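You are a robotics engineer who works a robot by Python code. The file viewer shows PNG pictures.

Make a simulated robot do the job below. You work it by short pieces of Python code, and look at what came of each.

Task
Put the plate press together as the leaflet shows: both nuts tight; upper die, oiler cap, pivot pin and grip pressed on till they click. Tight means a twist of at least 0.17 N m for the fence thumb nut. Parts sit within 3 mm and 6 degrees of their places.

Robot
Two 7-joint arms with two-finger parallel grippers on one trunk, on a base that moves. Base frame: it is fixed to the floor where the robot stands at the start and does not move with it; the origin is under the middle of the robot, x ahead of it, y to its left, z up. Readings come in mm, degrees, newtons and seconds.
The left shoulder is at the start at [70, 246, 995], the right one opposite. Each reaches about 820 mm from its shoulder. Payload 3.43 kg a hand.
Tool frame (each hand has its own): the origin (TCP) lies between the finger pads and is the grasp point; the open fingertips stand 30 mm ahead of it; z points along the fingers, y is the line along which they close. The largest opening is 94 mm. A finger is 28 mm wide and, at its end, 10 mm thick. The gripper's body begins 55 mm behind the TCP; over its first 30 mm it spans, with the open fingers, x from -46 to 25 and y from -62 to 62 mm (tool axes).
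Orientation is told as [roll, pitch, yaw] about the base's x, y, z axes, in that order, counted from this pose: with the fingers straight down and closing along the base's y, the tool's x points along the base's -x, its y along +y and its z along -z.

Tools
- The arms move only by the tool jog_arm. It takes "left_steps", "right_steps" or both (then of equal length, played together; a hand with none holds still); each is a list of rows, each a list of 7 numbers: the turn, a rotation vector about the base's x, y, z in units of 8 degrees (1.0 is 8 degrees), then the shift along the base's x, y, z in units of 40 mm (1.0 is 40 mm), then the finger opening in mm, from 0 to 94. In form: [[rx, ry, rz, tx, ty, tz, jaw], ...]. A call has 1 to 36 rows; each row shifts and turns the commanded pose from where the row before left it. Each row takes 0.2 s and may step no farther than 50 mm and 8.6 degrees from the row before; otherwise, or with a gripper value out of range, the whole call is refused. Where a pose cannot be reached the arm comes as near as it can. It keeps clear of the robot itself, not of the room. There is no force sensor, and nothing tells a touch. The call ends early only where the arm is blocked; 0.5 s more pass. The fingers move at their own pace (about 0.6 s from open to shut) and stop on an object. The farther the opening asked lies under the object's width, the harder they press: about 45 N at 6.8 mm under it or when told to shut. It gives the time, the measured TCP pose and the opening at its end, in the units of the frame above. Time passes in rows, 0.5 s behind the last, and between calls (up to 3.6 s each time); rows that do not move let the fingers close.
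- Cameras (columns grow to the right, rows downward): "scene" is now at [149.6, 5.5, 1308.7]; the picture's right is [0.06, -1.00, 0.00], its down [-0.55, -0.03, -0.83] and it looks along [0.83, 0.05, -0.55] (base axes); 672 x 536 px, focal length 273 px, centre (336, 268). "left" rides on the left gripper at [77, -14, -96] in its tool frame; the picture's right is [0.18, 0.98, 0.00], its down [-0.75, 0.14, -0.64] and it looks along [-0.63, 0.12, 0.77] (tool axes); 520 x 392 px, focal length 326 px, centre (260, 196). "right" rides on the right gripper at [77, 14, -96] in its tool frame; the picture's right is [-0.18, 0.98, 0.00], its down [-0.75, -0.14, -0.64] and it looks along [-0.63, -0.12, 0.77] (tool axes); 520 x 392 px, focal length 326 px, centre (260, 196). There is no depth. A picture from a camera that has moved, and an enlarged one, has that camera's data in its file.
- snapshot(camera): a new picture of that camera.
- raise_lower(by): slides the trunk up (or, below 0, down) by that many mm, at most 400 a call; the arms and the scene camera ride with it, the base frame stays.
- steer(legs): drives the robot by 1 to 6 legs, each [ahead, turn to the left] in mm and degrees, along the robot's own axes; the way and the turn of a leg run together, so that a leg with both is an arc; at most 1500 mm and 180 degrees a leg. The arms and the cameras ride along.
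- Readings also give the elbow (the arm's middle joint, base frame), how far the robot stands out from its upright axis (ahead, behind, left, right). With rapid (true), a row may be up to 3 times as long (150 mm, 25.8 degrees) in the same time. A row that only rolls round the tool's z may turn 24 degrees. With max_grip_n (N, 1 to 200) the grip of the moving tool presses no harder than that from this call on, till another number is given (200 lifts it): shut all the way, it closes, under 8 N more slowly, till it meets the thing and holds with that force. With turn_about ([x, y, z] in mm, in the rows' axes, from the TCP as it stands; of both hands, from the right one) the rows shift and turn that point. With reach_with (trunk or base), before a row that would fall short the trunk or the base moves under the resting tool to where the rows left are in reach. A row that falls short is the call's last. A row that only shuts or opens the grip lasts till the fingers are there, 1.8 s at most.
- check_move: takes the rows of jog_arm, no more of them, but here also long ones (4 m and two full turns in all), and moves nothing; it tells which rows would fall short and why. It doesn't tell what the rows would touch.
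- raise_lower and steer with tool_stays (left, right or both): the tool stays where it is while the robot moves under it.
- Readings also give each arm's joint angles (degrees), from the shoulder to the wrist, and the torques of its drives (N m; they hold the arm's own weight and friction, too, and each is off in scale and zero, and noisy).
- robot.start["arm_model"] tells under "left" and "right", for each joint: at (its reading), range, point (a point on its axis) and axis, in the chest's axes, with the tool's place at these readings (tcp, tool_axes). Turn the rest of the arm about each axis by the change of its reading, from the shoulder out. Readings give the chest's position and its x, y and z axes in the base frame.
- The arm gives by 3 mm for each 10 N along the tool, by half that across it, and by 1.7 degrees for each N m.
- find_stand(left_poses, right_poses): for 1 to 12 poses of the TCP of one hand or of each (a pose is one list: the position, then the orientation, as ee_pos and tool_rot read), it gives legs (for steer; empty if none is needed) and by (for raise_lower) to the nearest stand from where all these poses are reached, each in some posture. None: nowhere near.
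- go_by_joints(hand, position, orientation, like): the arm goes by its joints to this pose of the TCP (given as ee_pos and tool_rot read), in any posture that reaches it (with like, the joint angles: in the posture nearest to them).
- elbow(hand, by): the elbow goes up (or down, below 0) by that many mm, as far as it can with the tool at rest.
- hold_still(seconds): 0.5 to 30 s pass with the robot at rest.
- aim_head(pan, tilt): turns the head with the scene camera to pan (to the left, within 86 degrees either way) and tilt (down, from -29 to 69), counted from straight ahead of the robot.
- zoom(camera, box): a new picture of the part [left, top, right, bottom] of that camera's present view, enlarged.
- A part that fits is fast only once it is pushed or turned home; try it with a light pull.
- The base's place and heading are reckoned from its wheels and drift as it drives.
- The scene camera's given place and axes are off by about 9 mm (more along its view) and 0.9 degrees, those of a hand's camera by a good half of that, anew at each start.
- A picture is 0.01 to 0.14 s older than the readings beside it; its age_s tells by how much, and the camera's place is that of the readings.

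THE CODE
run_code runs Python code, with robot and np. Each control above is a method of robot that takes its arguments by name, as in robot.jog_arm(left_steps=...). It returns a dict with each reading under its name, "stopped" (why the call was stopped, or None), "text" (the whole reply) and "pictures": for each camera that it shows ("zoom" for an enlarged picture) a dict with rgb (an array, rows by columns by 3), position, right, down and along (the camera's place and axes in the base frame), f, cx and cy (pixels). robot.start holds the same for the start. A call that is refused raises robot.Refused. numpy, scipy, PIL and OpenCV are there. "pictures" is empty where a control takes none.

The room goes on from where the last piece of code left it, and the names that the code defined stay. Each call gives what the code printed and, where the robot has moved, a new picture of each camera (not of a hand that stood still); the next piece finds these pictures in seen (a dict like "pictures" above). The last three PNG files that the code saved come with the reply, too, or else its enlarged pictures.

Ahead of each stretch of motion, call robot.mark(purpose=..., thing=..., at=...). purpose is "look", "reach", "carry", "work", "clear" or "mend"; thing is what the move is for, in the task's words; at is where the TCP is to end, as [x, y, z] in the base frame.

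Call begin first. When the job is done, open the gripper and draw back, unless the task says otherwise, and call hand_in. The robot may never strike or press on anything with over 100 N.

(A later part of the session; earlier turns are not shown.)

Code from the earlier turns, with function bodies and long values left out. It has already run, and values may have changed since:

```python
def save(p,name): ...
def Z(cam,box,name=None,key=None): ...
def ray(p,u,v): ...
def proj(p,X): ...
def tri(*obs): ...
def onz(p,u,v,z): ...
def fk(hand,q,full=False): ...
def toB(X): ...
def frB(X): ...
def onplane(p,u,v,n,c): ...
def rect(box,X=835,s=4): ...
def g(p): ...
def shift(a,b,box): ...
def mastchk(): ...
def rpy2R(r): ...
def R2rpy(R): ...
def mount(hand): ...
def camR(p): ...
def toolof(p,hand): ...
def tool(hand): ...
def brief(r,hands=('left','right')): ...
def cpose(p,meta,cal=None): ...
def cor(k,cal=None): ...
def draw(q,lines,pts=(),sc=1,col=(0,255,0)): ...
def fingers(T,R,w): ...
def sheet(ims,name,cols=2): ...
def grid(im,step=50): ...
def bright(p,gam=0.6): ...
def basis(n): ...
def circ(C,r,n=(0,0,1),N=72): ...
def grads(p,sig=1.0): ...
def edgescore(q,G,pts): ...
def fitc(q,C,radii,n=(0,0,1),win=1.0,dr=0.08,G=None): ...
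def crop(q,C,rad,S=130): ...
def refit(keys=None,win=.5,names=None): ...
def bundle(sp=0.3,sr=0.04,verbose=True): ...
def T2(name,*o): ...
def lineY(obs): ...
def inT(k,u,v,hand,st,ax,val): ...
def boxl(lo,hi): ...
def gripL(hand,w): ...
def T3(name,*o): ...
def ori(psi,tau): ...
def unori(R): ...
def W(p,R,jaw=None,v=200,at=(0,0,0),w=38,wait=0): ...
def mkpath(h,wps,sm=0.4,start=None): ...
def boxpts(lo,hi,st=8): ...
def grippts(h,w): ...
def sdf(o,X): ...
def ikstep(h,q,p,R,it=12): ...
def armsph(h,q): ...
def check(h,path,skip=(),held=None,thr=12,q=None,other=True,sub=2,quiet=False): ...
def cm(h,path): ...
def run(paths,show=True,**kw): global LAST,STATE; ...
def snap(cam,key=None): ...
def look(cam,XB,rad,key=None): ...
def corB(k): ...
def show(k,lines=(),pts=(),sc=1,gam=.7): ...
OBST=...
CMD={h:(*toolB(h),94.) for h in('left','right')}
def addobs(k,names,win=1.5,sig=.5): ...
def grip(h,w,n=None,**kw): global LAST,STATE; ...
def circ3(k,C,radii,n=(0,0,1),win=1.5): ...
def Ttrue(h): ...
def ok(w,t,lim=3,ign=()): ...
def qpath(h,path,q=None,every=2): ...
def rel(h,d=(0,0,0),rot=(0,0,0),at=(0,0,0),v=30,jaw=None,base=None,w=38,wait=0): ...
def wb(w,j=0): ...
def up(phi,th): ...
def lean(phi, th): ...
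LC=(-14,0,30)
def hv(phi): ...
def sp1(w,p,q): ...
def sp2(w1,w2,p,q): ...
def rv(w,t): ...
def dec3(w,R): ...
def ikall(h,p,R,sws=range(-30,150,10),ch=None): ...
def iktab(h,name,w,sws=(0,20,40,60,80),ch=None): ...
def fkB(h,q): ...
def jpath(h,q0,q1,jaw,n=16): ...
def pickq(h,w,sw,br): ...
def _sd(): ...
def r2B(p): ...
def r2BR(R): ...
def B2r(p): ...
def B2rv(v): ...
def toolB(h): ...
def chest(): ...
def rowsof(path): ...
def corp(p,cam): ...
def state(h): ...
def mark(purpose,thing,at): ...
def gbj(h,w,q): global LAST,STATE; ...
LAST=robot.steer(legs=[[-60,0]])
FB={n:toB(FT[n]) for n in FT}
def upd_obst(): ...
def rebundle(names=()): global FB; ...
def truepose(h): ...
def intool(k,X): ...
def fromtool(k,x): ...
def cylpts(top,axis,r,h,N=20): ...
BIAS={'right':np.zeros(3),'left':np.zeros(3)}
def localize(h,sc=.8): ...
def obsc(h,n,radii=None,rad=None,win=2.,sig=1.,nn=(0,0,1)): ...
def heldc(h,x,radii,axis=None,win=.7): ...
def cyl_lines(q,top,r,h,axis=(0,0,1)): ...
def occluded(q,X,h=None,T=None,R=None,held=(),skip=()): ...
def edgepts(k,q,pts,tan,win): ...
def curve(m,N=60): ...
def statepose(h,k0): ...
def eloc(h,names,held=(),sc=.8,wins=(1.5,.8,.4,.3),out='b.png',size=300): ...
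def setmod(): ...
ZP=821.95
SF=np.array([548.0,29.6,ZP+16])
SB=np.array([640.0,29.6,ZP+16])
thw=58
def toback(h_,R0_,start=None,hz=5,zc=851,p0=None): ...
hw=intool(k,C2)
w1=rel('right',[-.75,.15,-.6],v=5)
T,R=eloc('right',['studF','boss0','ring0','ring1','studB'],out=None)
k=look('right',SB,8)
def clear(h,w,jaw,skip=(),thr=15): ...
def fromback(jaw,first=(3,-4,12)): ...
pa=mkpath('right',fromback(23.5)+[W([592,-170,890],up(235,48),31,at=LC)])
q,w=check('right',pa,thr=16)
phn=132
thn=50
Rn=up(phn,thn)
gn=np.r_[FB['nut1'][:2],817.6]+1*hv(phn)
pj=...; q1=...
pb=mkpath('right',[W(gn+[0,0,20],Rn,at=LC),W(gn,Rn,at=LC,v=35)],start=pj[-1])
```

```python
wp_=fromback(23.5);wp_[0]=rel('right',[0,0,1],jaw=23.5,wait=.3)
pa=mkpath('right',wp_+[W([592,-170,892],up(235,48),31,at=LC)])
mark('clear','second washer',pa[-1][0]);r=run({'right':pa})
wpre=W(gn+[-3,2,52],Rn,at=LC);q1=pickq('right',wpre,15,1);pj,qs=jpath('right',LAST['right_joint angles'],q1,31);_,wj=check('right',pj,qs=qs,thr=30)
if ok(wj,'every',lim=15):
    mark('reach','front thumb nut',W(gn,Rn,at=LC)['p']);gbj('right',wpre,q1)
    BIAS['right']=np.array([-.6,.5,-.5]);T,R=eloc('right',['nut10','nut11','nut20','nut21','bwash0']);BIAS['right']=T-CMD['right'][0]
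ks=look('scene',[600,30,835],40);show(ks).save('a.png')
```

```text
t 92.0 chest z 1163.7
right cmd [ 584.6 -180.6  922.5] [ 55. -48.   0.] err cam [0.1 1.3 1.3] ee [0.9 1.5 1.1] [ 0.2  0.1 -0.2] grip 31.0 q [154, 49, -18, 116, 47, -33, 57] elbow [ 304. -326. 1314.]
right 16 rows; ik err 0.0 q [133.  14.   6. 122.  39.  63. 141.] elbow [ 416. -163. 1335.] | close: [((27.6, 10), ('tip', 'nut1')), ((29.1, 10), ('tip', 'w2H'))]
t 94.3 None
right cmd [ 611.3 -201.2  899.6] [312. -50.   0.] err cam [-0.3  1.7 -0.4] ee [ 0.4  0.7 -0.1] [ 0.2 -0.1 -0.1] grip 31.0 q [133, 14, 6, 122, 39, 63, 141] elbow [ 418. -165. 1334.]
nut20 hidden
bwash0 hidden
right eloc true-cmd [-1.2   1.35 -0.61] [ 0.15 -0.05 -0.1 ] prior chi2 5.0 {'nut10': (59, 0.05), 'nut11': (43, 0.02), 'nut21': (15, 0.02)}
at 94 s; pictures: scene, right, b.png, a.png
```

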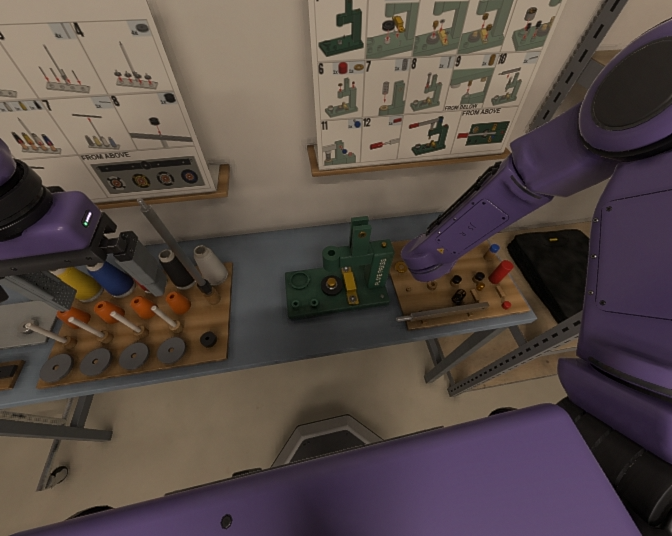

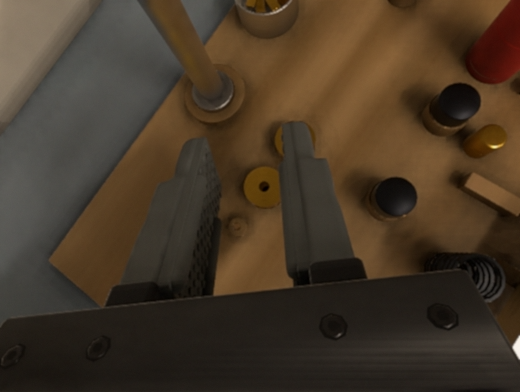

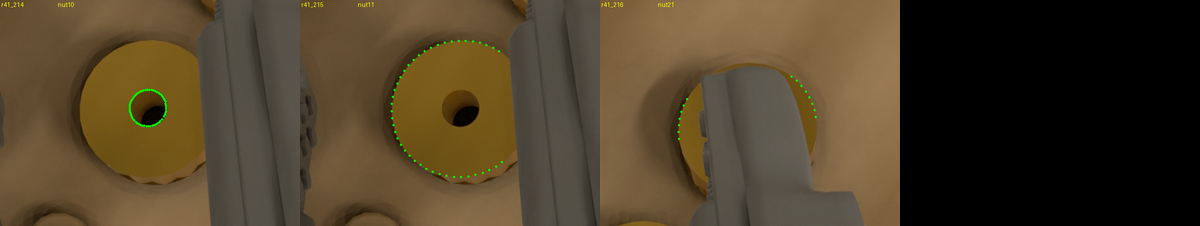

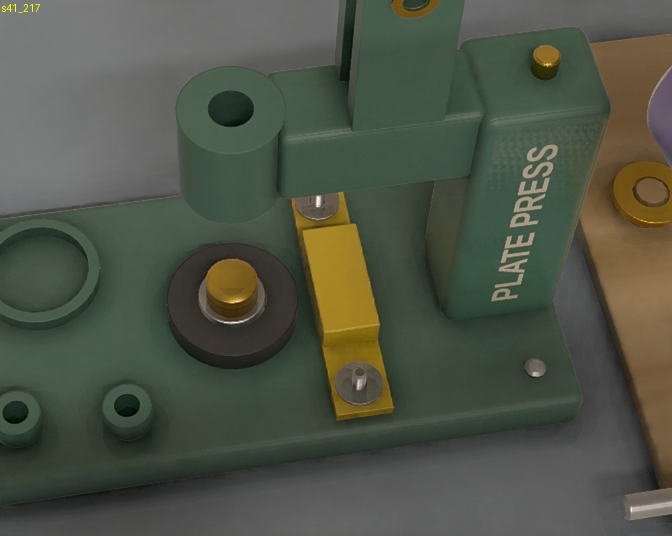

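```python
BIAS['right']=np.array([-1.1,1.,-.3])
pb=mkpath('right',[W(gn+[0,0,16]-BIAS['right'],Rn,at=LC,v=90),W(gn-BIAS['right'],Rn,at=LC,v=35)],sm=.3);q,w=check('right',pb)
r=run({'right':pb},show=False);grip('right',0,n=20)
T,R=eloc('right',['nut20','nut21'],out=None)
k=look('right',FB['nut1'],16);C2,r2,sc_=circ3(k,FB['nut1'],[12.28,3.25],win=1.2);print(C2-FB['nut1'],r2);show(k,[circ(C2,r) for r in r2]).save('a.png');hn=intool(k,C2);print(hn)
ax=CMD['right'][1].T@[0,0,1.];heldN=cylpts(hn,ax,12.4,14.3);OBST.pop('nut1',None)
p0=CMD['right'][0]+CMD['right'][1]@hn;BIAS['right']=np.array([-.4,.2,.4]);hov=SF+[0,0,14.3+2.5]-BIAS['right']
pc=mkpath('right',[W(p0+[0,0,22],Rn,at=hn,v=60),W([570,-170,865],up(132,thn),at=hn),W([530,-100,865],up(134,thn),at=hn),W([530,10,866],up(145,thn),at=hn),W([542,32,864],up(180,thn),at=hn),W(hov+[0,0,4],up(220,thn),at=hn),W(hov,up(231,thn),at=hn,v=30)])
q,w=check('right',pc,held=heldN);t=cm('right',pc)
```

```text
right 6 rows; ik err 0.1 q [123.  13.   6. 116.  34.  64. 146.] elbow [ 445. -160. 1292.] | close: [((3.1, 6), ('tip', 'nut1')), ((4.9, 6), ('tip', 'nut2')), ((5.8, 6), ('tip', 'tray')), ((5.8, 6), ('tip', 'w2H')), ((5.9, 6), ('fing', 'w2H')), ((8.6, 6), ('fing', 'nut1'))]
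t 96.8 None
right cmd [ 615.4 -204.2  847.9] [312. -50.   0.] err cam [-1.6  1.6 -0.5] ee [-1.2 -0.  -0.3] [ 0.2 -0.1 -0.1] grip 23.1 q [123, 14, 7, 116, 34, 65, 145] elbow [ 448. -165. 1290.]
right eloc true-cmd [-1.7   1.41 -0.52] [ 0.15 -0.03 -0.1 ] prior chi2 2.9 {'nut20': (59, 0.09), 'nut21': (46, 0.02)}
[ 0.03 -0.12  0.  ] [12.29  3.33]
[-5.9  -0.1  25.63]
right 23 rows; ik err 0.1 q [131.   7.   2. 133. -63.  54. 159.] elbow [ 426. -129. 1331.] | close: [((2.1, 1), ('held', 'tray')), ((6.2, 1), ('tip', 'nut2')), ((6.9, 1), ('tip', 'w2H')), ((7.4, 1), ('fing', 'w2H')), ((7.4, 1), ('tip', 'tray')), ((7.6, 23), ('held', 'fenceBlk')), ((8.3, 23), ('tip', 'fenceBlk')), ((8.4, 1), ('held', 'nut2')), ((9.4, 23), ('held', 'studF')), ((10.6, 3), ('held', 'w2H')), ((11.5, 23), ('tip', 'studF')), ((11.6, 23), ('body', 'column'))]
every row is in reach
at 97 s; pictures: scene, right, a.png
```

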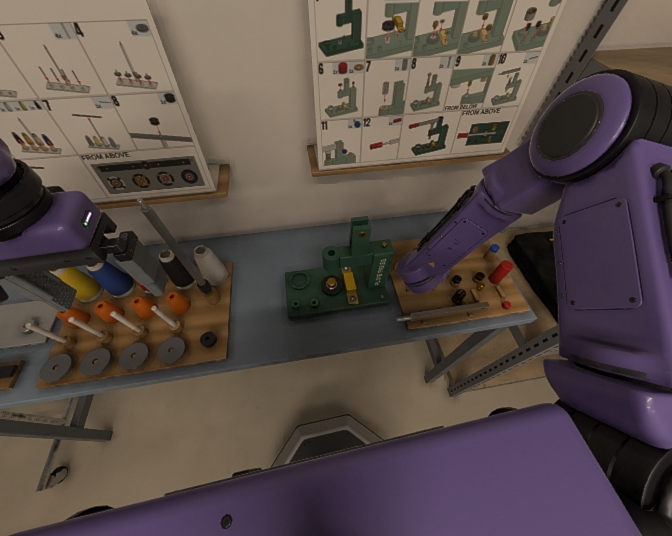

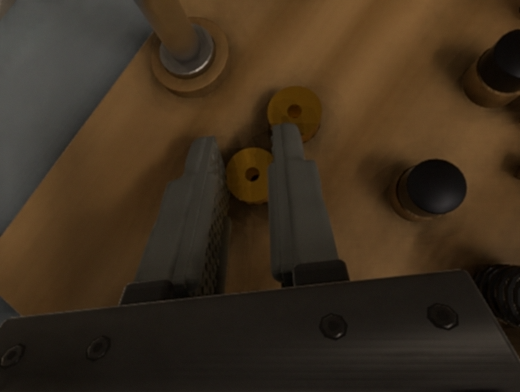

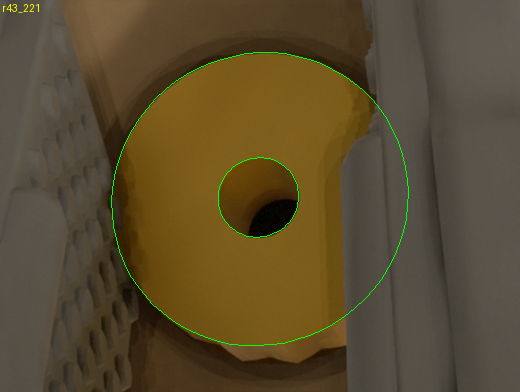

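```python
mark('carry','front thumb nut',pc[-1][0]-[0,0,5]);r=run({'right':pc})
T,R=eloc('right',['guideB','screw0','boss0','sock10','sock11','sock20','sock21','ring0','ring1'],held=[(hn,ax,12.4,14.3)]);print('nut top',T+R@hn,'bottom',T+R@(hn-14.3*ax),SF)
k=look('right',SF+[0,0,14],14);show(k,[circ(T+R@hn,3.3),circ(T+R@(hn-14.3*ax),3.3),circ(SF,2)],sc=1.3,gam=.55).save('a.png')
ks=look('scene',SF+[0,0,8],20);show(ks,cyl_lines(corB(ks),T+R@hn,12.3,14.3)).save('c.png')
```

```text
t 101.9 chest z 1165.2
right cmd [538.5  17.  875.3] [ 51. -50.   0.] err cam [-0.1  0.  -0. ] ee [ 0.7 -1.   0.3] [0.1 0.1 0. ] grip 23.1 q [131, 11, 3, 132, -62, 51, 157] elbow [ 426. -150. 1328.]
guideB hidden
screw0 hidden
ring0 hidden
ring1 hidden
right eloc true-cmd [-0.18 -0.72  0.29] [ 0.1   0.08 -0.01] prior chi2 3.3 {'boss0': (39, 0.08), 'sock10': (59, 0.1), 'sock11': (56, 0.07), 'sock20': (59, 0.11), 'sock21': (57, 0.08)}
nut top [548.2   28.72 854.65] bottom [548.18  28.74 840.35] [548.    29.6  837.95]
at 102 s; pictures: scene, right, b.png, a.png, c.png
```

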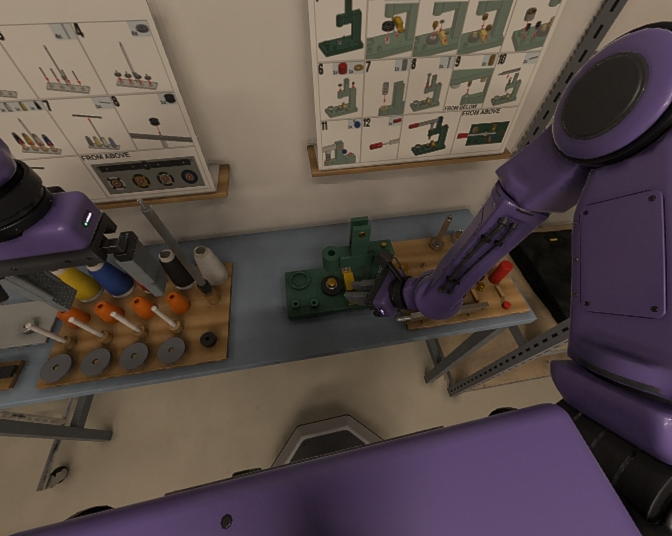

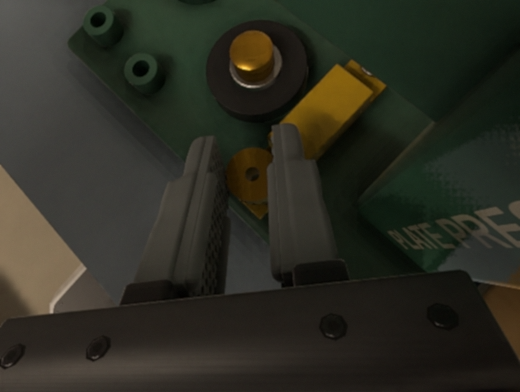

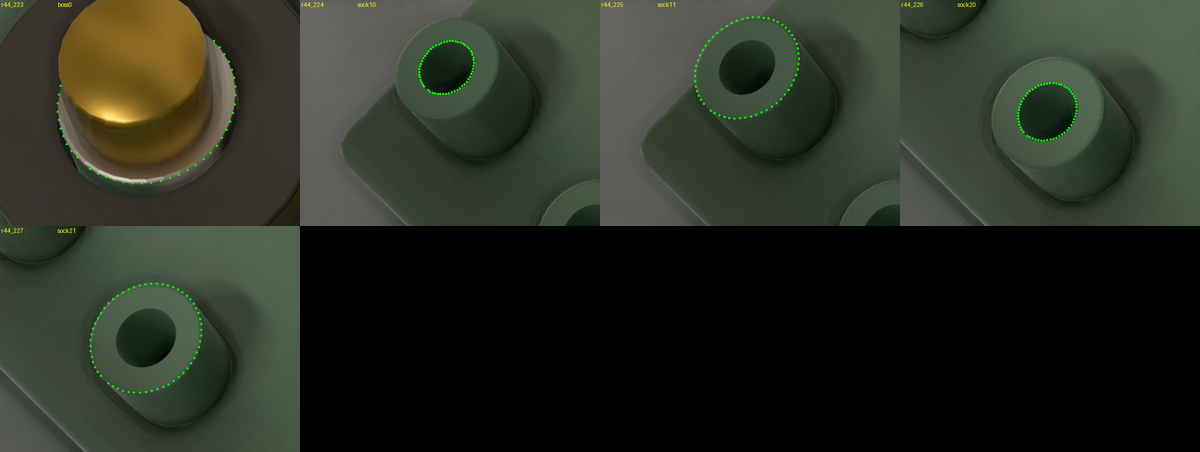

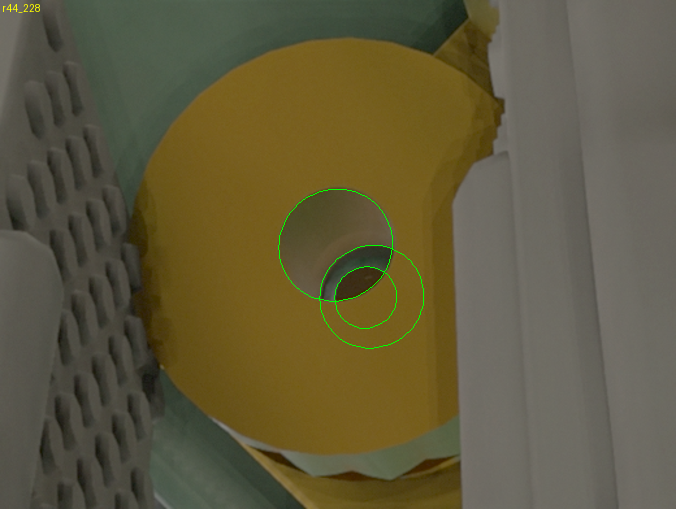

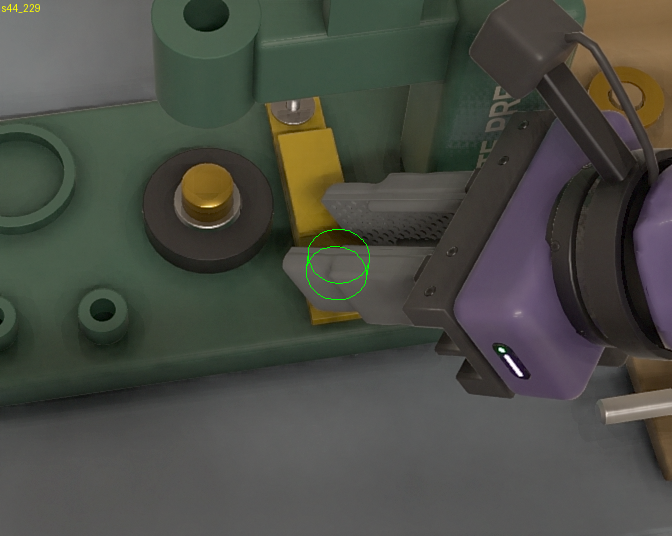

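```python
d=SF-(T+R@(hn-14.3*ax));BIAS['right']=T-CMD['right'][0]
w1=rel('right',[d[0]*.8,d[1]*.8,-1],v=5);r=run({'right':mkpath('right',[w1,rel('right',[0,0,-4.6],base=wb(w1),v=8)],sm=.2)})
FE=['screw0','boss0','sock10','sock11','sock20','sock21','ring0','ring1','screwB','studB']
def nutstate(h='right',S=SF,FE=FE,name='a.png'):
    global hn
    T,R=eloc(h,FE,held=[(hn,ax,12.4,14.3)],out=None,sc=1.5)
    k=look(h,T+R@hn,15);C2,r2,sc_=circ3(k,T+R@hn,[12.28,3.3],win=.8);print('nut top',T+R@hn,'seen',C2,r2,'tq',LAST[h+'_joint torques'])
    show(k,[circ(C2,r) for r in r2]+[circ(S,2)],sc=1.1,gam=.55).save(name);return T,R
T,R=nutstate()
```

```text
t 103.4 chest z 1165.1
right cmd [538.4  17.7 869.7] [ 51. -50.   0.] err cam [-0.7  0.1  0.2] ee [ 0.9 -0.2  1.1] [ 0.   0.1 -0. ] grip 23.1 q [130, 11, 3, 132, -61, 52, 156] elbow [ 429. -149. 1325.]
screw0 hidden
ring0 hidden
ring1 hidden
screwB hidden
studB hidden
right eloc true-cmd [-0.55 -0.27  0.59] [ 0.03  0.04 -0.05] prior chi2 0.8 {'boss0': (39, 0.07), 'sock10': (59, 0.1), 'sock11': (43, 0.06), 'sock20': (59, 0.12), 'sock21': (57, 0.09)}
nut top [547.7   29.82 849.34] seen [547.75  29.86 849.34] [12.27  3.36] tq [10.94, -0.37, 2.33, -0.52, -0.08, 0.63, -0.01]
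at 103 s; pictures: scene, right, a.png
```

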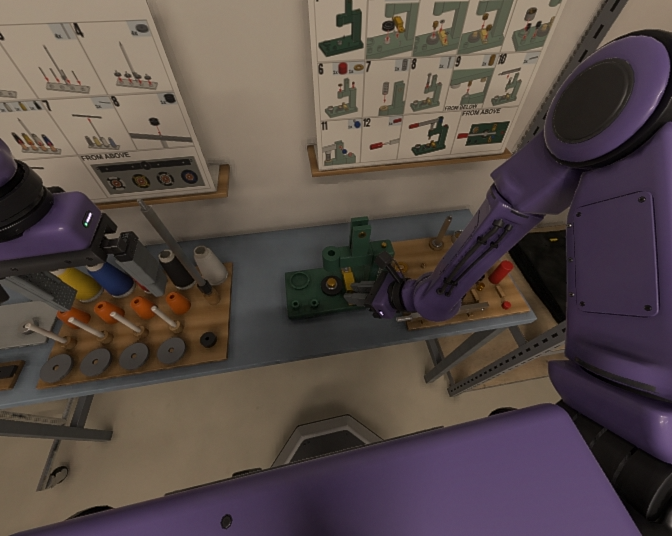

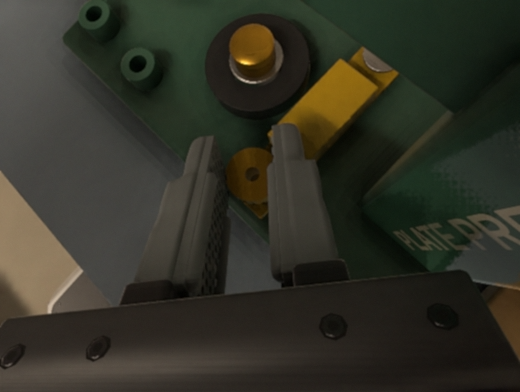

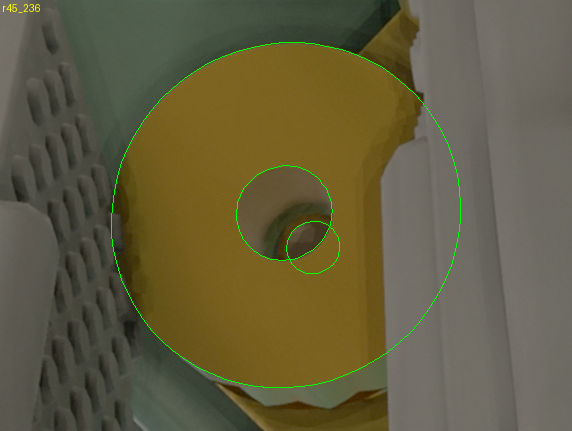

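```python
BIAS['right']=T-CMD['right'][0]
r=run({'right':mkpath('right',[rel('right',[.15,-.1,-3.5],v=8)],sm=.2)});T,R=nutstate()
```

```text
t 104.3 chest z 1165.4
right cmd [538.5  17.6 866.2] [ 51. -50.   0.] err cam [-0.8  0.   2.5] ee [-0.4 -1.4  4. ] [ 0.2 -0.3 -0.3] grip 23.1 q [129, 11, 3, 132, -61, 52, 155] elbow [ 432. -149. 1321.]
screw0 hidden
ring0 hidden
ring1 hidden
screwB hidden
studB hidden
right eloc true-cmd [-0.81 -0.57  3.24] [ 0.22 -0.24 -0.2 ] prior chi2 12.6 {'boss0': (39, 0.07), 'sock10': (59, 0.09), 'sock11': (40, 0.07), 'sock20': (59, 0.11), 'sock21': (59, 0.09)}
nut top [547.73  29.46 848.58] seen [547.94  29.6  848.58] [12.22  3.36] tq [7.6, -1.69, 1.88, 1.49, -0.23, -0.6, 0.02]
at 104 s; pictures: scene, a.png
```

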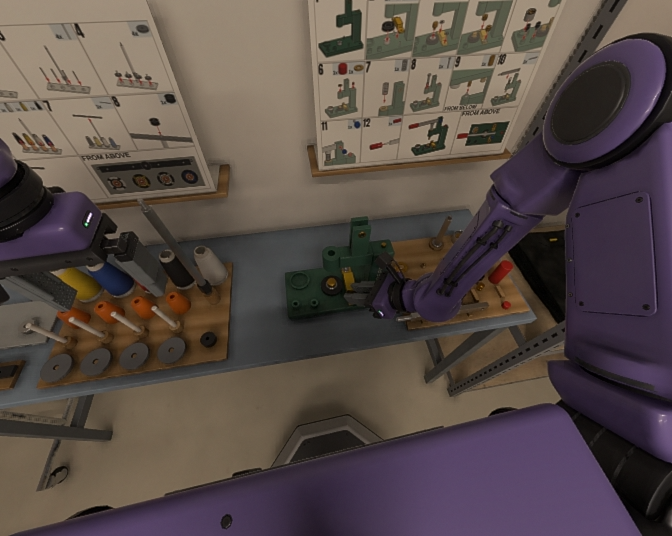

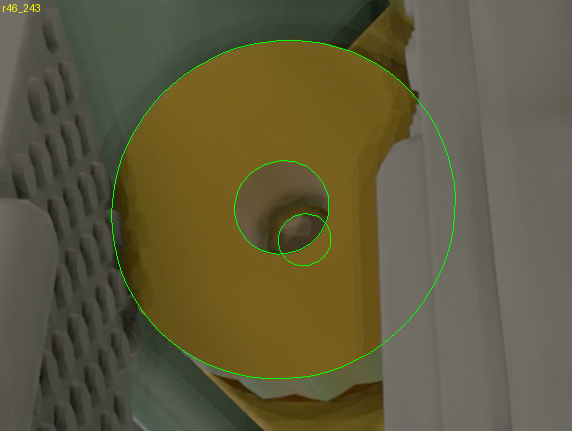

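```python
def arc(S,ph0,ph1,z0,z1,th_,at,b0,b1,jaw=None,w=40,n=7):
    return [W(np.r_[S[:2],z0+(z1-z0)*s]-(np.array(b0)+(np.array(b1)-np.array(b0))*s),up(ph0+(ph1-ph0)*s,th_),jaw,at=at,w=w) for s in np.linspace(0,1,n+1)[1:]]
bA=[-.5,-.4,0];bB=[-.8,.7,0];print(CMD['right'][0]+CMD['right'][1]@hn)
pt=mkpath('right',arc(SF,231,127,846.3,846.0,thn,hn,bA,bB),sm=.3);q,w=check('right',pt,skip=('studF','washF'));t=cm('right',pt)
if ok(w,t,lim=1):
    mark('work','front thumb nut',pt[-1][0]);r=run({'right':pt});BIAS['right']=np.array([-.8,.7,1.5]);T,R=nutstate(FE=FE+['guideB'])
```

```text
[548.41  29.99 845.25]
right 15 rows; ik err 0.2 q [115.  -9.  39. 109.  56.  96. 136.] elbow [ 452.  -34. 1265.] | close: [((2.2, 15), ('tip', 'fenceBlk')), ((10.2, 1), ('tip', 'fenceP'))]
every row is in reach
t 107.6 chest z 1163.3
right cmd [539.2  41.5 867. ] [307. -50.  -0.] err cam [-1.1  1.3  0.4] ee [-0.1 -0.3  1.2] [ 0.1 -0.2  0. ] grip 23.1 q [115, -8, 40, 110, 55, 97, 136] elbow [ 450.  -38. 1264.]
sock10 hidden
sock11 hidden
sock20 hidden
sock21 hidden
screwB hidden
right eloc true-cmd [-0.93  1.42  1.25] [-0.01 -0.02 -0.  ] prior chi2 6.1 {'screw0': (59, 0.09), 'boss0': (29, 0.14), 'ring0': (16, 0.13), 'ring1': (15, 0.08), 'studB': (52, 0.15), 'guideB': (10, 0.28)}
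nut top [547.87  30.31 847.25] seen [548.37  29.9  847.25] [12.31  3.4 ] tq [10.36, 2.28, 4.1, -0.91, 0.35, 0.25, 0.04]
at 108 s; pictures: scene, right, a.png
```

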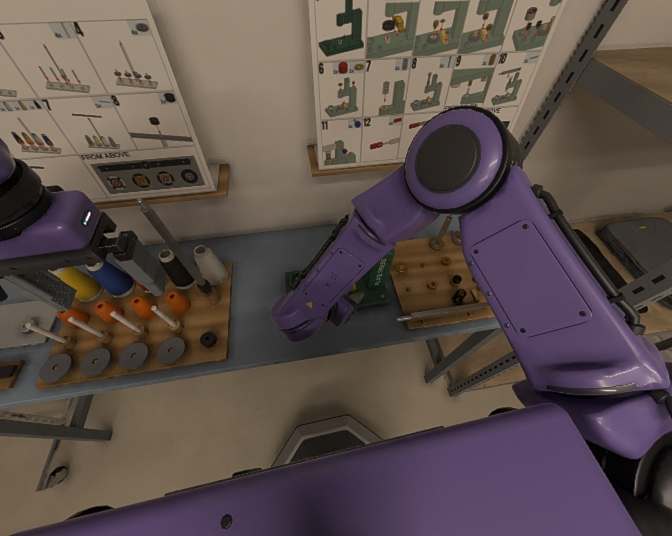

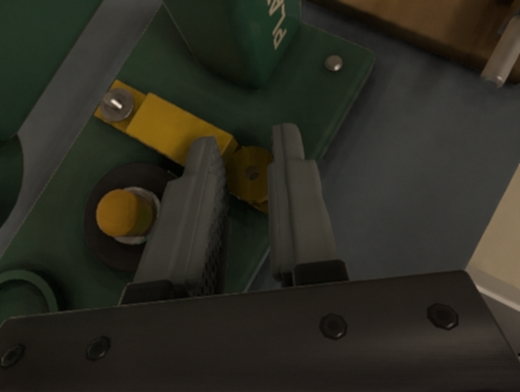

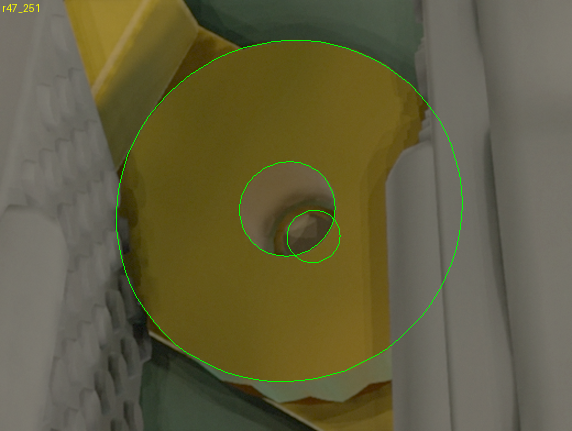

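```python
def stroke(h,S,ph0,ph1,th_,zc,bA,bB,dz=-.4,n=15,jaw=31,off=1.,skip=(),dry=False):
    pv=np.array(LC,float)-off*(up(180,th_).T@hv(180));p,R,j=CMD[h];z0=(p+R@pv)[2];cur=unori(R)[0]-180;cur=ph1+((cur-ph1+180)%360-180)
    a=mkpath(h,[W(p,R,jaw,wait=.2)]+arc(S,cur,ph0,z0,zc,th_,pv,bB,bA,jaw,w=42),sm=.3);a[1]=(a[0][0],a[0][1],float(jaw));a=[a[0]]+[(x[0],x[1],float(jaw)) for x in a[1:]]
    b=mkpath(h,arc(S,ph0,ph1,zc,zc+dz,th_,pv,bA,bB,w=42),sm=.3,start=(a[-1][0],a[-1][1],0.))
    path=a+[a[-1]]+b
    if dry: return check(h,path,skip=skip,hw=23)
    return run({h:path},max_grip_n=n,show=False)
def nutz(h,S,FE,zg,name=None):
    T,R=eloc(h,FE,held=[(CMD[h][1].T@(np.r_[S[:2],zg]-CMD[h][0]),CMD[h][1].T@[0,0,1.],12.4,14.3)],out=None,sc=1.2)
    k=look(h,np.r_[S[:2],zg],15);q=corB(k);C2,r2,sc_=circ3(k,np.r_[S[:2],zg],[12.28,3.33],win=1.0)
    o=q['position'];d=C2-o;s=((S[:2]-o[:2])@d[:2])/(d[:2]@d[:2]);z1=(o+s*d)[2];z2=(o+d*12.29/r2[0])[2]
    print('t',LAST['time'],'nut top by axis %.2f by size %.2f'%(z1,z2),C2,r2,'grip',LAST[h+'_grip_width'],'tq',LAST[h+'_joint torques'])
    return show(k,[circ(C2,r) for r in r2]+[circ(S,2)],gam=.55)
stroke('right',SF,231,127,thn,839.3,bA,bB,skip=('studF','washF'),dry=True)
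FE=['screw0','boss0','ring0','ring1','studB'];BIAS['right']=np.array([-.9,1.,.3]);ims=[nutz('right',SF,FE,847.3)]
for zc in(839.3,838.7):
    r=stroke('right',SF,231,127,thn,zc,bA,bB);print(r['stopped']);ims.append(nutz('right',SF,FE,zc+7.5))
sheet(ims,'a.png',3)
```

```text
right 31 rows; ik err 0.3 q [117.  -9.  39. 110.  58.  95. 136.] elbow [ 449.  -30. 1270.] | close: [((1.7, 1), ('tip', 'fenceBlk')), ((10.9, 1), ('tip', 'fenceP')), ((11.0, 15), ('body', 'column')), ((11.9, 3), ('tip', 'dringP'))]
right eloc true-cmd [-1.12  1.18  0.93] [ 0.09 -0.18  0.06] prior chi2 2.7 {'screw0': (59, 0.03), 'boss0': (30, 0.11), 'ring0': (16, 0.07), 'ring1': (15, 0.05), 'studB': (52, 0.13)}
t 107.6 nut top by axis 847.56 by size 847.28 [548.15  29.74 847.3 ] [12.29  3.39] grip 23.1 tq [10.36, 2.28, 4.1, -0.91, 0.35, 0.25, 0.04]
None
right eloc true-cmd [-1.73  1.74 -0.22] [-0.11 -0.12  0.11] prior chi2 5.0 {'screw0': (59, 0.05), 'boss0': (29, 0.08), 'ring0': (16, 0.08), 'ring1': (16, 0.06), 'studB': (56, 0.1)}
t 115.4 nut top by axis 847.05 by size 847.09 [548.11  29.67 846.8 ] [12.32  3.39] grip 21.6 tq [10.78, 2.98, 4.63, -0.09, 0.46, 0.5, 0.07]
None
right eloc true-cmd [-2.58  3.06  1.08] [0.13 0.05 0.09] prior chi2 8.5 {'screw0': (59, 0.04), 'boss0': (31, 0.08), 'ring0': (16, 0.08), 'ring1': (17, 0.1), 'studB': (51, 0.13)}
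t 123.4 nut top by axis 846.72 by size 846.72 [548.25  29.76 846.2 ] [12.33  3.4 ] grip 21.6 tq [11.37, 2.91, 2.5, -1.02, 0.45, 0.95, 0.06]
at 123 s; pictures: scene, a.png
```

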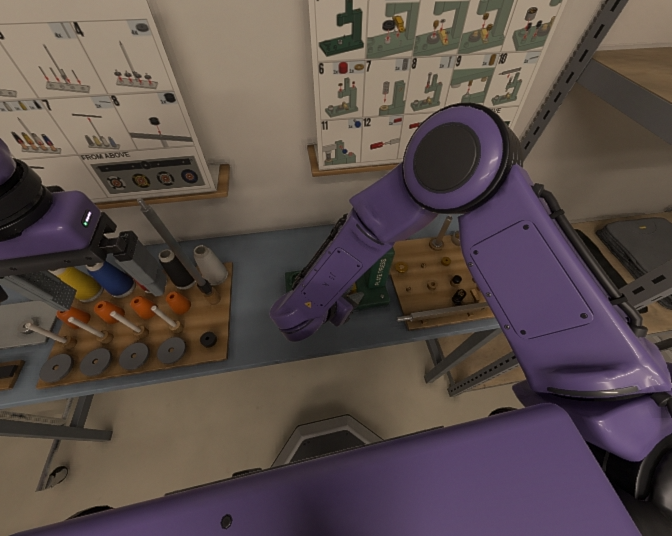

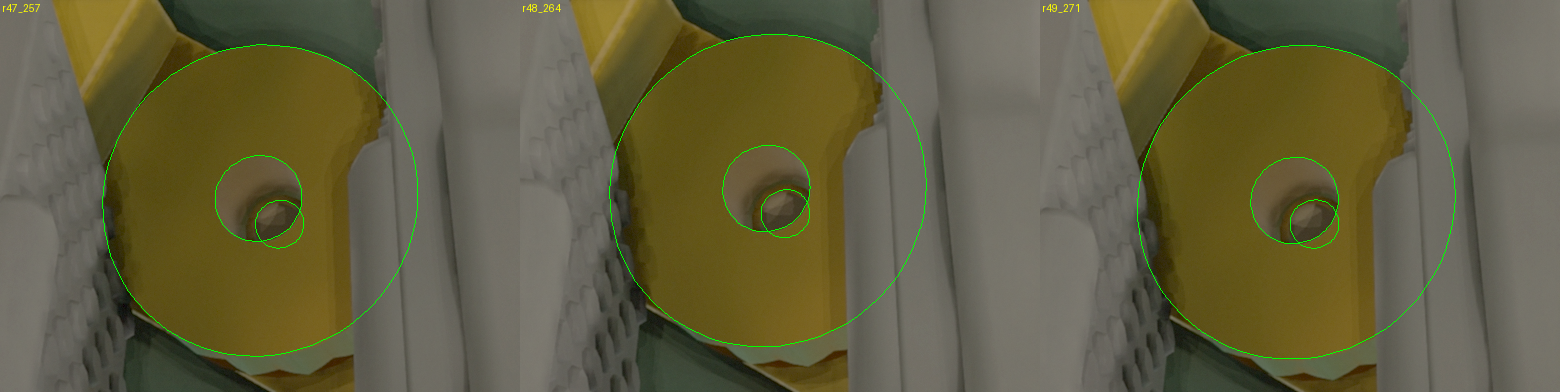

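```python
def pvof(th_,off): return np.array(LC,float)-off*(up(180,th_).T@hv(180))
def back(h,S,ph0,ph1,th_,zc,bA,bB,jaw=31,off=1.):
    pv=pvof(th_,off);p,R,j=CMD[h];z0=(p+R@pv)[2];cur=unori(R)[0]-180;cur=ph1+((cur-ph1+180)%360-180)
    a=mkpath(h,[W(p,R,jaw,wait=.2)]+arc(S,cur,ph0,z0,zc,th_,pv,bB,bA,jaw,w=42),sm=.3);return [a[0]]+[(x[0],x[1],float(jaw)) for x in a[1:]]
r=run({'right':back('right',SF,231,127,thn,838.2,bA,bB,off=0)});print(LAST['right_joint torques'])
FA=['boss0','sock10','sock11','sock20','sock21'];BIAS['right']=np.array([-.5,-.4,.3]);ims=[nutz('right',SF,FA,846.6)]
grip('right',0,n=15);ims.append(nutz('right',SF,FA,846.6));sheet(ims,'a.png',3)
```

```text
t 127.3 chest z 1163.5
right cmd [539.7  19.1 868.2] [ 51. -50.   0.] err cam [-0.5  0.8  0.5] ee [1.3 1.  1.7] [0.  0.1 0.1] grip 30.8 q [130, 9, 3, 132, -61, 53, 157] elbow [ 430. -139. 1324.]
[10.99, 0.41, 1.45, -1.27, -0.06, 0.54, 0.02]
right eloc true-cmd [0.18 0.84 1.43] [ 0.09  0.06 -0.  ] prior chi2 5.6 {'boss0': (39, 0.1), 'sock10': (59, 0.12), 'sock11': (46, 0.1), 'sock20': (59, 0.1), 'sock21': (57, 0.09)}
t 127.3 nut top by axis 847.47 by size 847.09 [548.21  29.8  846.6 ] [12.33  3.39] grip 30.8 tq [10.99, 0.41, 1.45, -1.27, -0.06, 0.54, 0.02]
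t 128.5 None
right cmd [539.7  19.1 868.2] [ 51. -50.   0.] err cam [-0.1  0.5  0.3] ee [1.7 0.8 1.5] [0.1 0.  0. ] grip 22.9 q [130, 9, 3, 132, -61, 53, 157] elbow [ 430. -138. 1322.]
right eloc true-cmd [0.45 0.53 1.21] [ 0.09  0.01 -0.04] prior chi2 4.2 {'boss0': (39, 0.09), 'sock10': (59, 0.11), 'sock11': (46, 0.08), 'sock20': (59, 0.11), 'sock21': (57, 0.09)}
t 128.5 nut top by axis 847.45 by size 847.02 [548.12  29.81 846.6 ] [12.33  3.39] grip 22.9 tq [10.24, -0.59, 2.04, 0.31, -0.32, 0.27, 0.0]
at 129 s; pictures: scene, right, a.png
```

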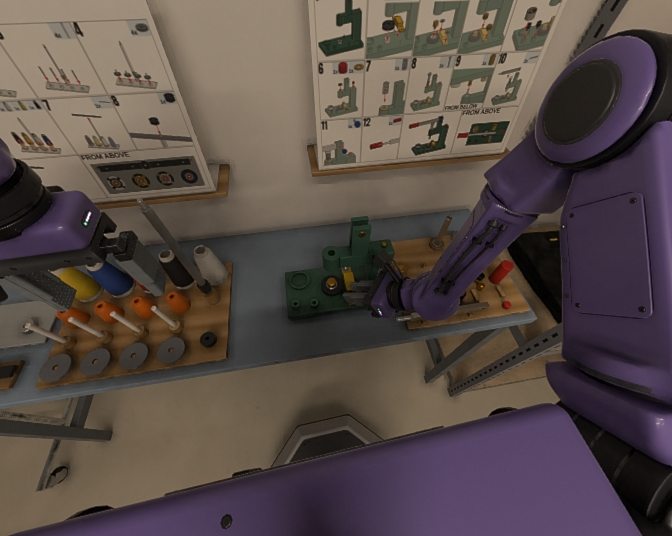

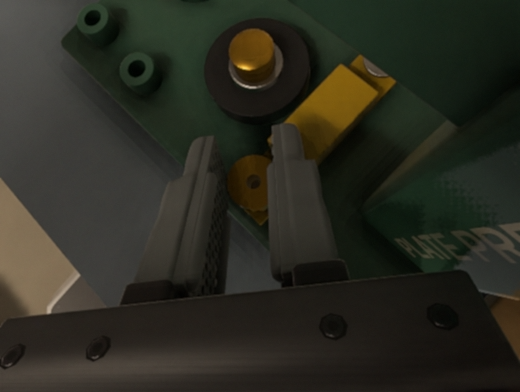

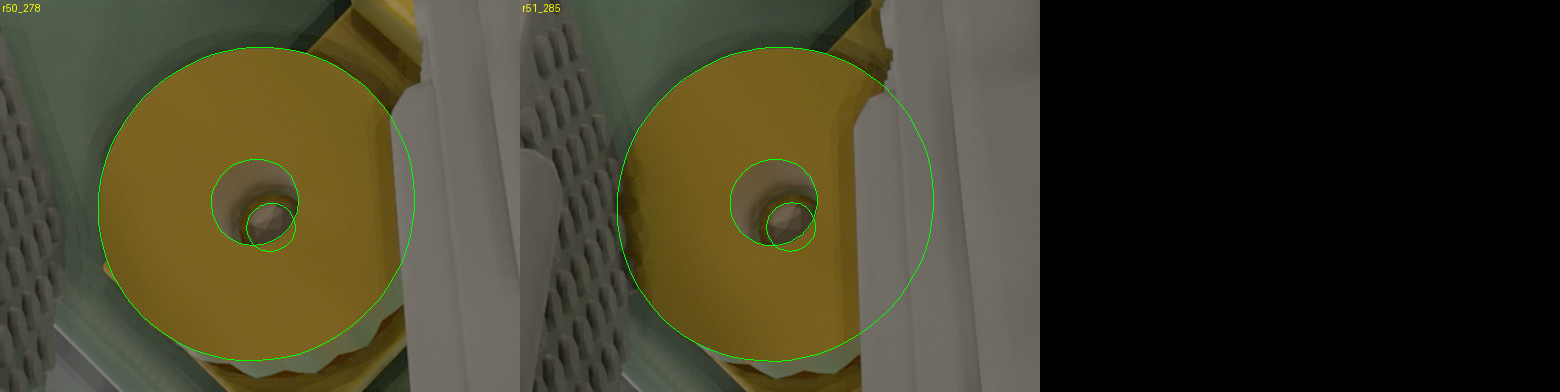

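```python
def turn(h,S,ph0,ph1,th_,T,R,zg,bB,dz=-.35):
    pv=R.T@(np.r_[S[:2],zg]-T);p,Rc,j=CMD[h];c=p+Rc@pv;b0=np.r_[S[:2],zg]-c
    return mkpath(h,arc(S,ph0,ph1,zg,zg+dz,th_,pv,b0,[bB[0],bB[1],b0[2]],w=42),sm=.3)
T,R=statepose('right',snap('right'))
r=run({'right':turn('right',SF,231,127,thn,T,R,840,(-.5,1.6))});BIAS['right']=np.array([-.5,1.6,1.2]);ims=[nutz('right',SF,FE,846.4)]
sheet(ims,'a.png',1)
```

```text
t 131.9 chest z 1165.4
right cmd [540.8  38.  867.9] [307. -50.  -0.] err cam [-1.2  2.5  0.3] ee [0.2 0.7 0.4] [ 0.1  0.  -0.1] grip 21.5 q [116, -9, 39, 110, 57, 94, 136] elbow [ 454.  -29. 1271.]
right eloc true-cmd [-0.88  2.16  1.37] [ 0.08 -0.03  0.  ] prior chi2 3.3 {'screw0': (59, 0.03), 'boss0': (28, 0.1), 'ring0': (15, 0.08), 'ring1': (14, 0.06), 'studB': (57, 0.09)}
t 131.9 nut top by axis 846.46 by size 846.68 [548.08  29.75 846.4 ] [12.31  3.39] grip 21.5 tq [11.55, 3.03, 2.89, -0.39, 0.78, 1.22, 0.03]
at 132 s; pictures: scene, right, a.png
```

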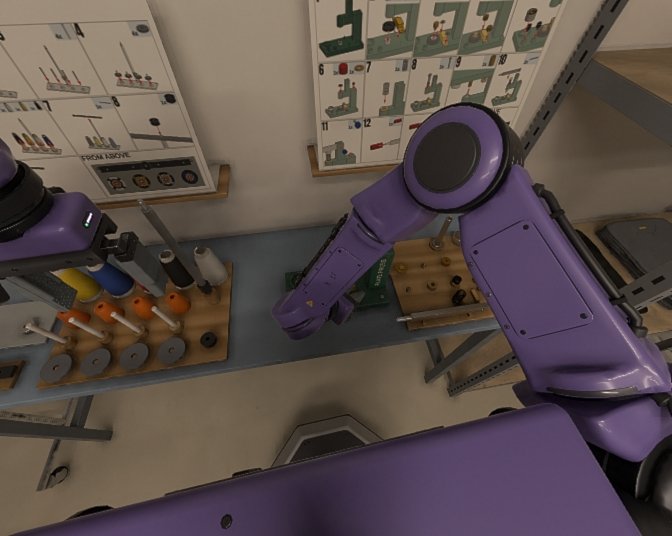

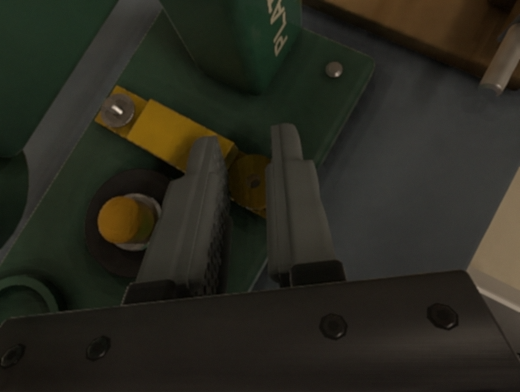

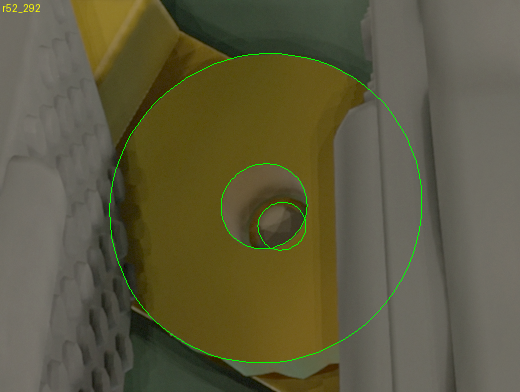

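```python
bA=[.2,.6,1.0];bB=[-.8,1.1,1.0];ims=[];zt=846.45
for i in range(6):
    zc=max(zt-8.2,835.6);ph1=128 if zc>837 else 131
    r=stroke('right',SF,230,ph1,thn,zc,bA,bB,dz=-.33,off=.3,jaw=30.5);zt-=.33;BIAS['right']=np.array([-.8,1.3,1.0]);ims.append(nutz('right',SF,FE,zt))
    if r['stopped'] or abs(LAST['right_joint torques'][6])>.14: break
sheet([i.resize((346,260)) for i in ims],'a.png',3)
```

```text
right eloc true-cmd [-0.64  0.88  1.7 ] [-0.11 -0.2  -0.29] prior chi2 11.5 {'screw0': (59, 0.03), 'boss0': (30, 0.1), 'ring0': (15, 0.08), 'ring1': (14, 0.03), 'studB': (49, 0.15)}
t 139.8 nut top by axis 846.58 by size 846.21 [548.19  29.71 846.12] [12.3   3.39] grip 21.5 tq [8.78, 2.04, 5.62, -0.2, 0.72, -0.16, 0.05]
right eloc true-cmd [-0.78  1.13  2.03] [ 0.16  0.01 -0.19] prior chi2 5.5 {'screw0': (59, 0.05), 'boss0': (30, 0.1), 'ring0': (16, 0.08), 'ring1': (15, 0.06), 'studB': (53, 0.15)}
t 148.1 nut top by axis 846.40 by size 846.31 [548.23  29.7  845.79] [12.33  3.39] grip 21.5 tq [14.89, 3.77, 4.36, -2.39, -0.45, 1.01, -0.01]
right eloc true-cmd [-1.88  2.71  3.88] [-0.13  0.11 -0.23] prior chi2 14.4 {'screw0': (59, 0.04), 'boss0': (32, 0.08), 'ring0': (16, 0.07), 'ring1': (16, 0.05), 'studB': (55, 0.1)}
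t 155.9 nut top by axis 846.01 by size 845.66 [548.18  29.61 845.46] [12.31  3.39] grip 21.4 tq [12.35, 2.99, 3.11, -3.0, -0.46, 0.59, 0.11]
right eloc true-cmd [-1.87  2.74  4.  ] [-0.03  0.35 -0.05] prior chi2 21.8 {'screw0': (59, 0.03), 'boss0': (33, 0.09), 'ring0': (16, 0.08), 'ring1': (16, 0.06), 'studB': (57, 0.1)}
t 163.7 nut top by axis 845.68 by size 845.41 [548.19  29.64 845.13] [12.31  3.4 ] grip 21.4 tq [12.99, 4.27, 2.55, -3.49, -0.57, 0.65, -0.04]
right eloc true-cmd [-1.39  1.83  4.2 ] [ 0.07  0.09 -0.09] prior chi2 10.8 {'screw0': (59, 0.04), 'boss0': (38, 0.09), 'ring0': (17, 0.07), 'ring1': (17, 0.05), 'studB': (53, 0.12)}
t 171.3 nut top by axis 845.64 by size 845.23 [548.25  29.59 844.8 ] [12.33  3.39] grip 21.4 tq [13.43, 2.95, 4.25, -3.29, -0.93, 0.42, 0.12]
right eloc true-cmd [-1.86  2.41  4.76] [ 0.02  0.07 -0.24] prior chi2 16.4 {'screw0': (59, 0.04), 'boss0': (38, 0.08), 'ring0': (17, 0.08), 'ring1': (19, 0.06), 'studB': (54, 0.13)}
t 179.6 nut top by axis 845.33 by size 844.89 [548.27  29.62 844.47] [12.33  3.4 ] grip 21.4 tq [14.01, 3.15, 3.32, -3.45, -0.66, 0.97, 0.0]
at 180 s; pictures: scene, right, a.png
```

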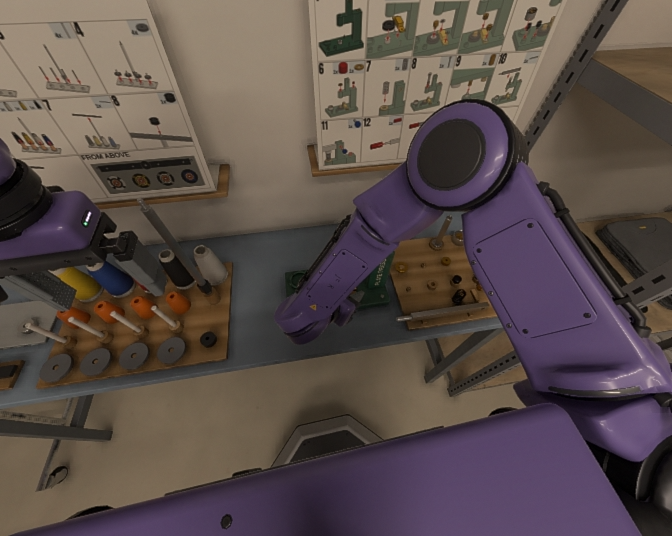

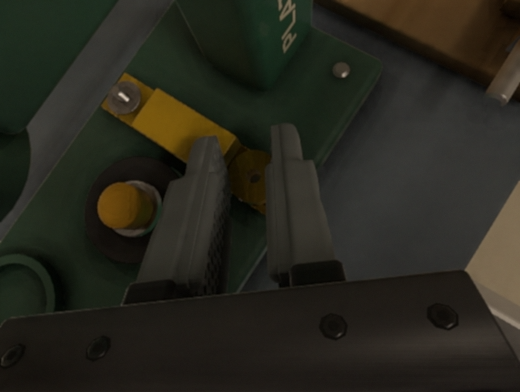

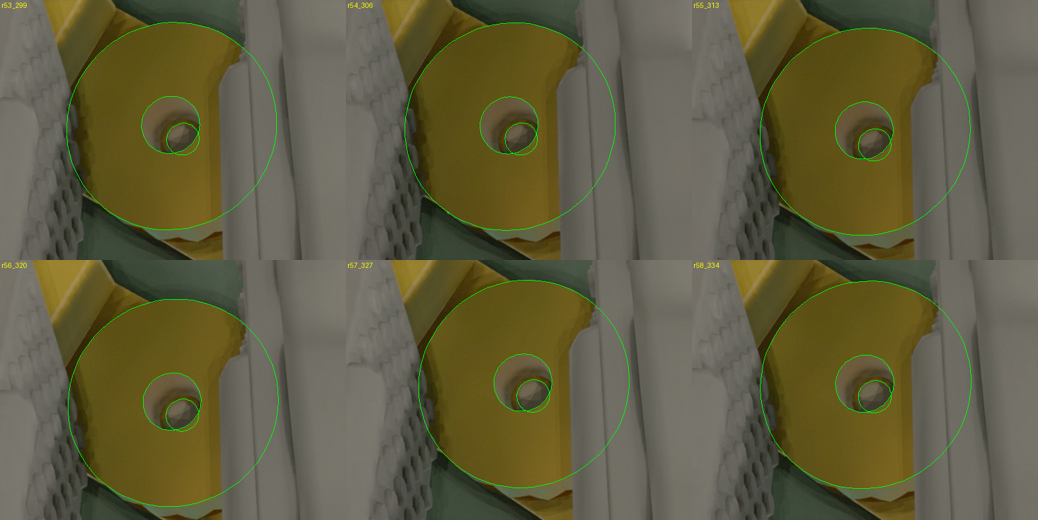

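```python
def rebase(h,T,R,b=(0,0,0)):
    CMD[h]=(T-np.array(b,float),CMD[h][1],CMD[h][2]);BIAS[h]=np.array(b,float)
T,R=statepose('right',snap('right'));rebase('right',T,R)
JW=24.;CC=np.array([-13.6,-JW/2-1.2,29.6])
def Rcrank(ph,th_,roll=3): 
    R0_=up(ph,th_);Rr=rv(-hv(ph),np.radians(roll))@R0_
    return Rr if Rr[2,1]<0 else rv(-hv(ph),-np.radians(roll))@R0_
Rk=Rcrank(140,thn);print(unori(Rk));a0=np.degrees(np.arctan2(-Rk[1,1],-Rk[0,1]));RHO=8.8;zt=845.1
p,R,j=CMD['right']
pa=mkpath('right',[W(p,R,30,wait=.3),W(p+[-1,1,10],R,30,v=50),W(np.r_[SF[:2],zt+3]+RHO*hv(a0),Rk,JW,at=CC,v=40)],sm=.3);q,w=check('right',pa,skip=('studF',))
r=run({'right':pa});print(LAST['right_joint torques']);ims=[nutz('right',SF,FE,zt)]
T,R=statepose('right',snap('right'));print('corner',T+R@CC,'want',np.r_[SF[:2],zt+3]+RHO*hv(a0));sheet(ims,'a.png',1)
```

```text
[320.   -50.04  -3.  ]
right 6 rows; ik err 0.3 q [120.  -7.  38. 121.  46.  90. 141.] elbow [ 445.  -44. 1289.] | close: [((5.5, 2), ('tip', 'fenceBlk'))]
t 181.8 chest z 1165.3
right cmd [533.5  34.  876.8] [320. -50.  -3.] err cam [ 1.6  1.1 -0.8] ee [ 4.  -0.7 -0.8] [-0.2  0.2 -0.3] grip 23.6 q [120, -7, 37, 120, 47, 89, 141] elbow [ 447.  -43. 1291.]
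[11.05, 2.82, 3.26, -1.7, -0.18, 0.43, 0.01]
right eloc true-cmd [ 2.13  0.38 -0.98] [-0.13  0.09 -0.18] prior chi2 8.6 {'screw0': (59, 0.03), 'boss0': (33, 0.08), 'ring0': (35, 0.05), 'ring1': (39, 0.06), 'studB': (57, 0.09)}
t 181.8 nut top by axis 845.26 by size 845.36 [548.04  29.69 845.1 ] [12.31  3.39] grip 23.6 tq [11.05, 2.82, 3.26, -1.7, -0.18, 0.43, 0.01]
corner [555.74  36.6  847.08] want [553.66  36.34 848.1 ]
at 182 s; pictures: scene, right, a.png
```

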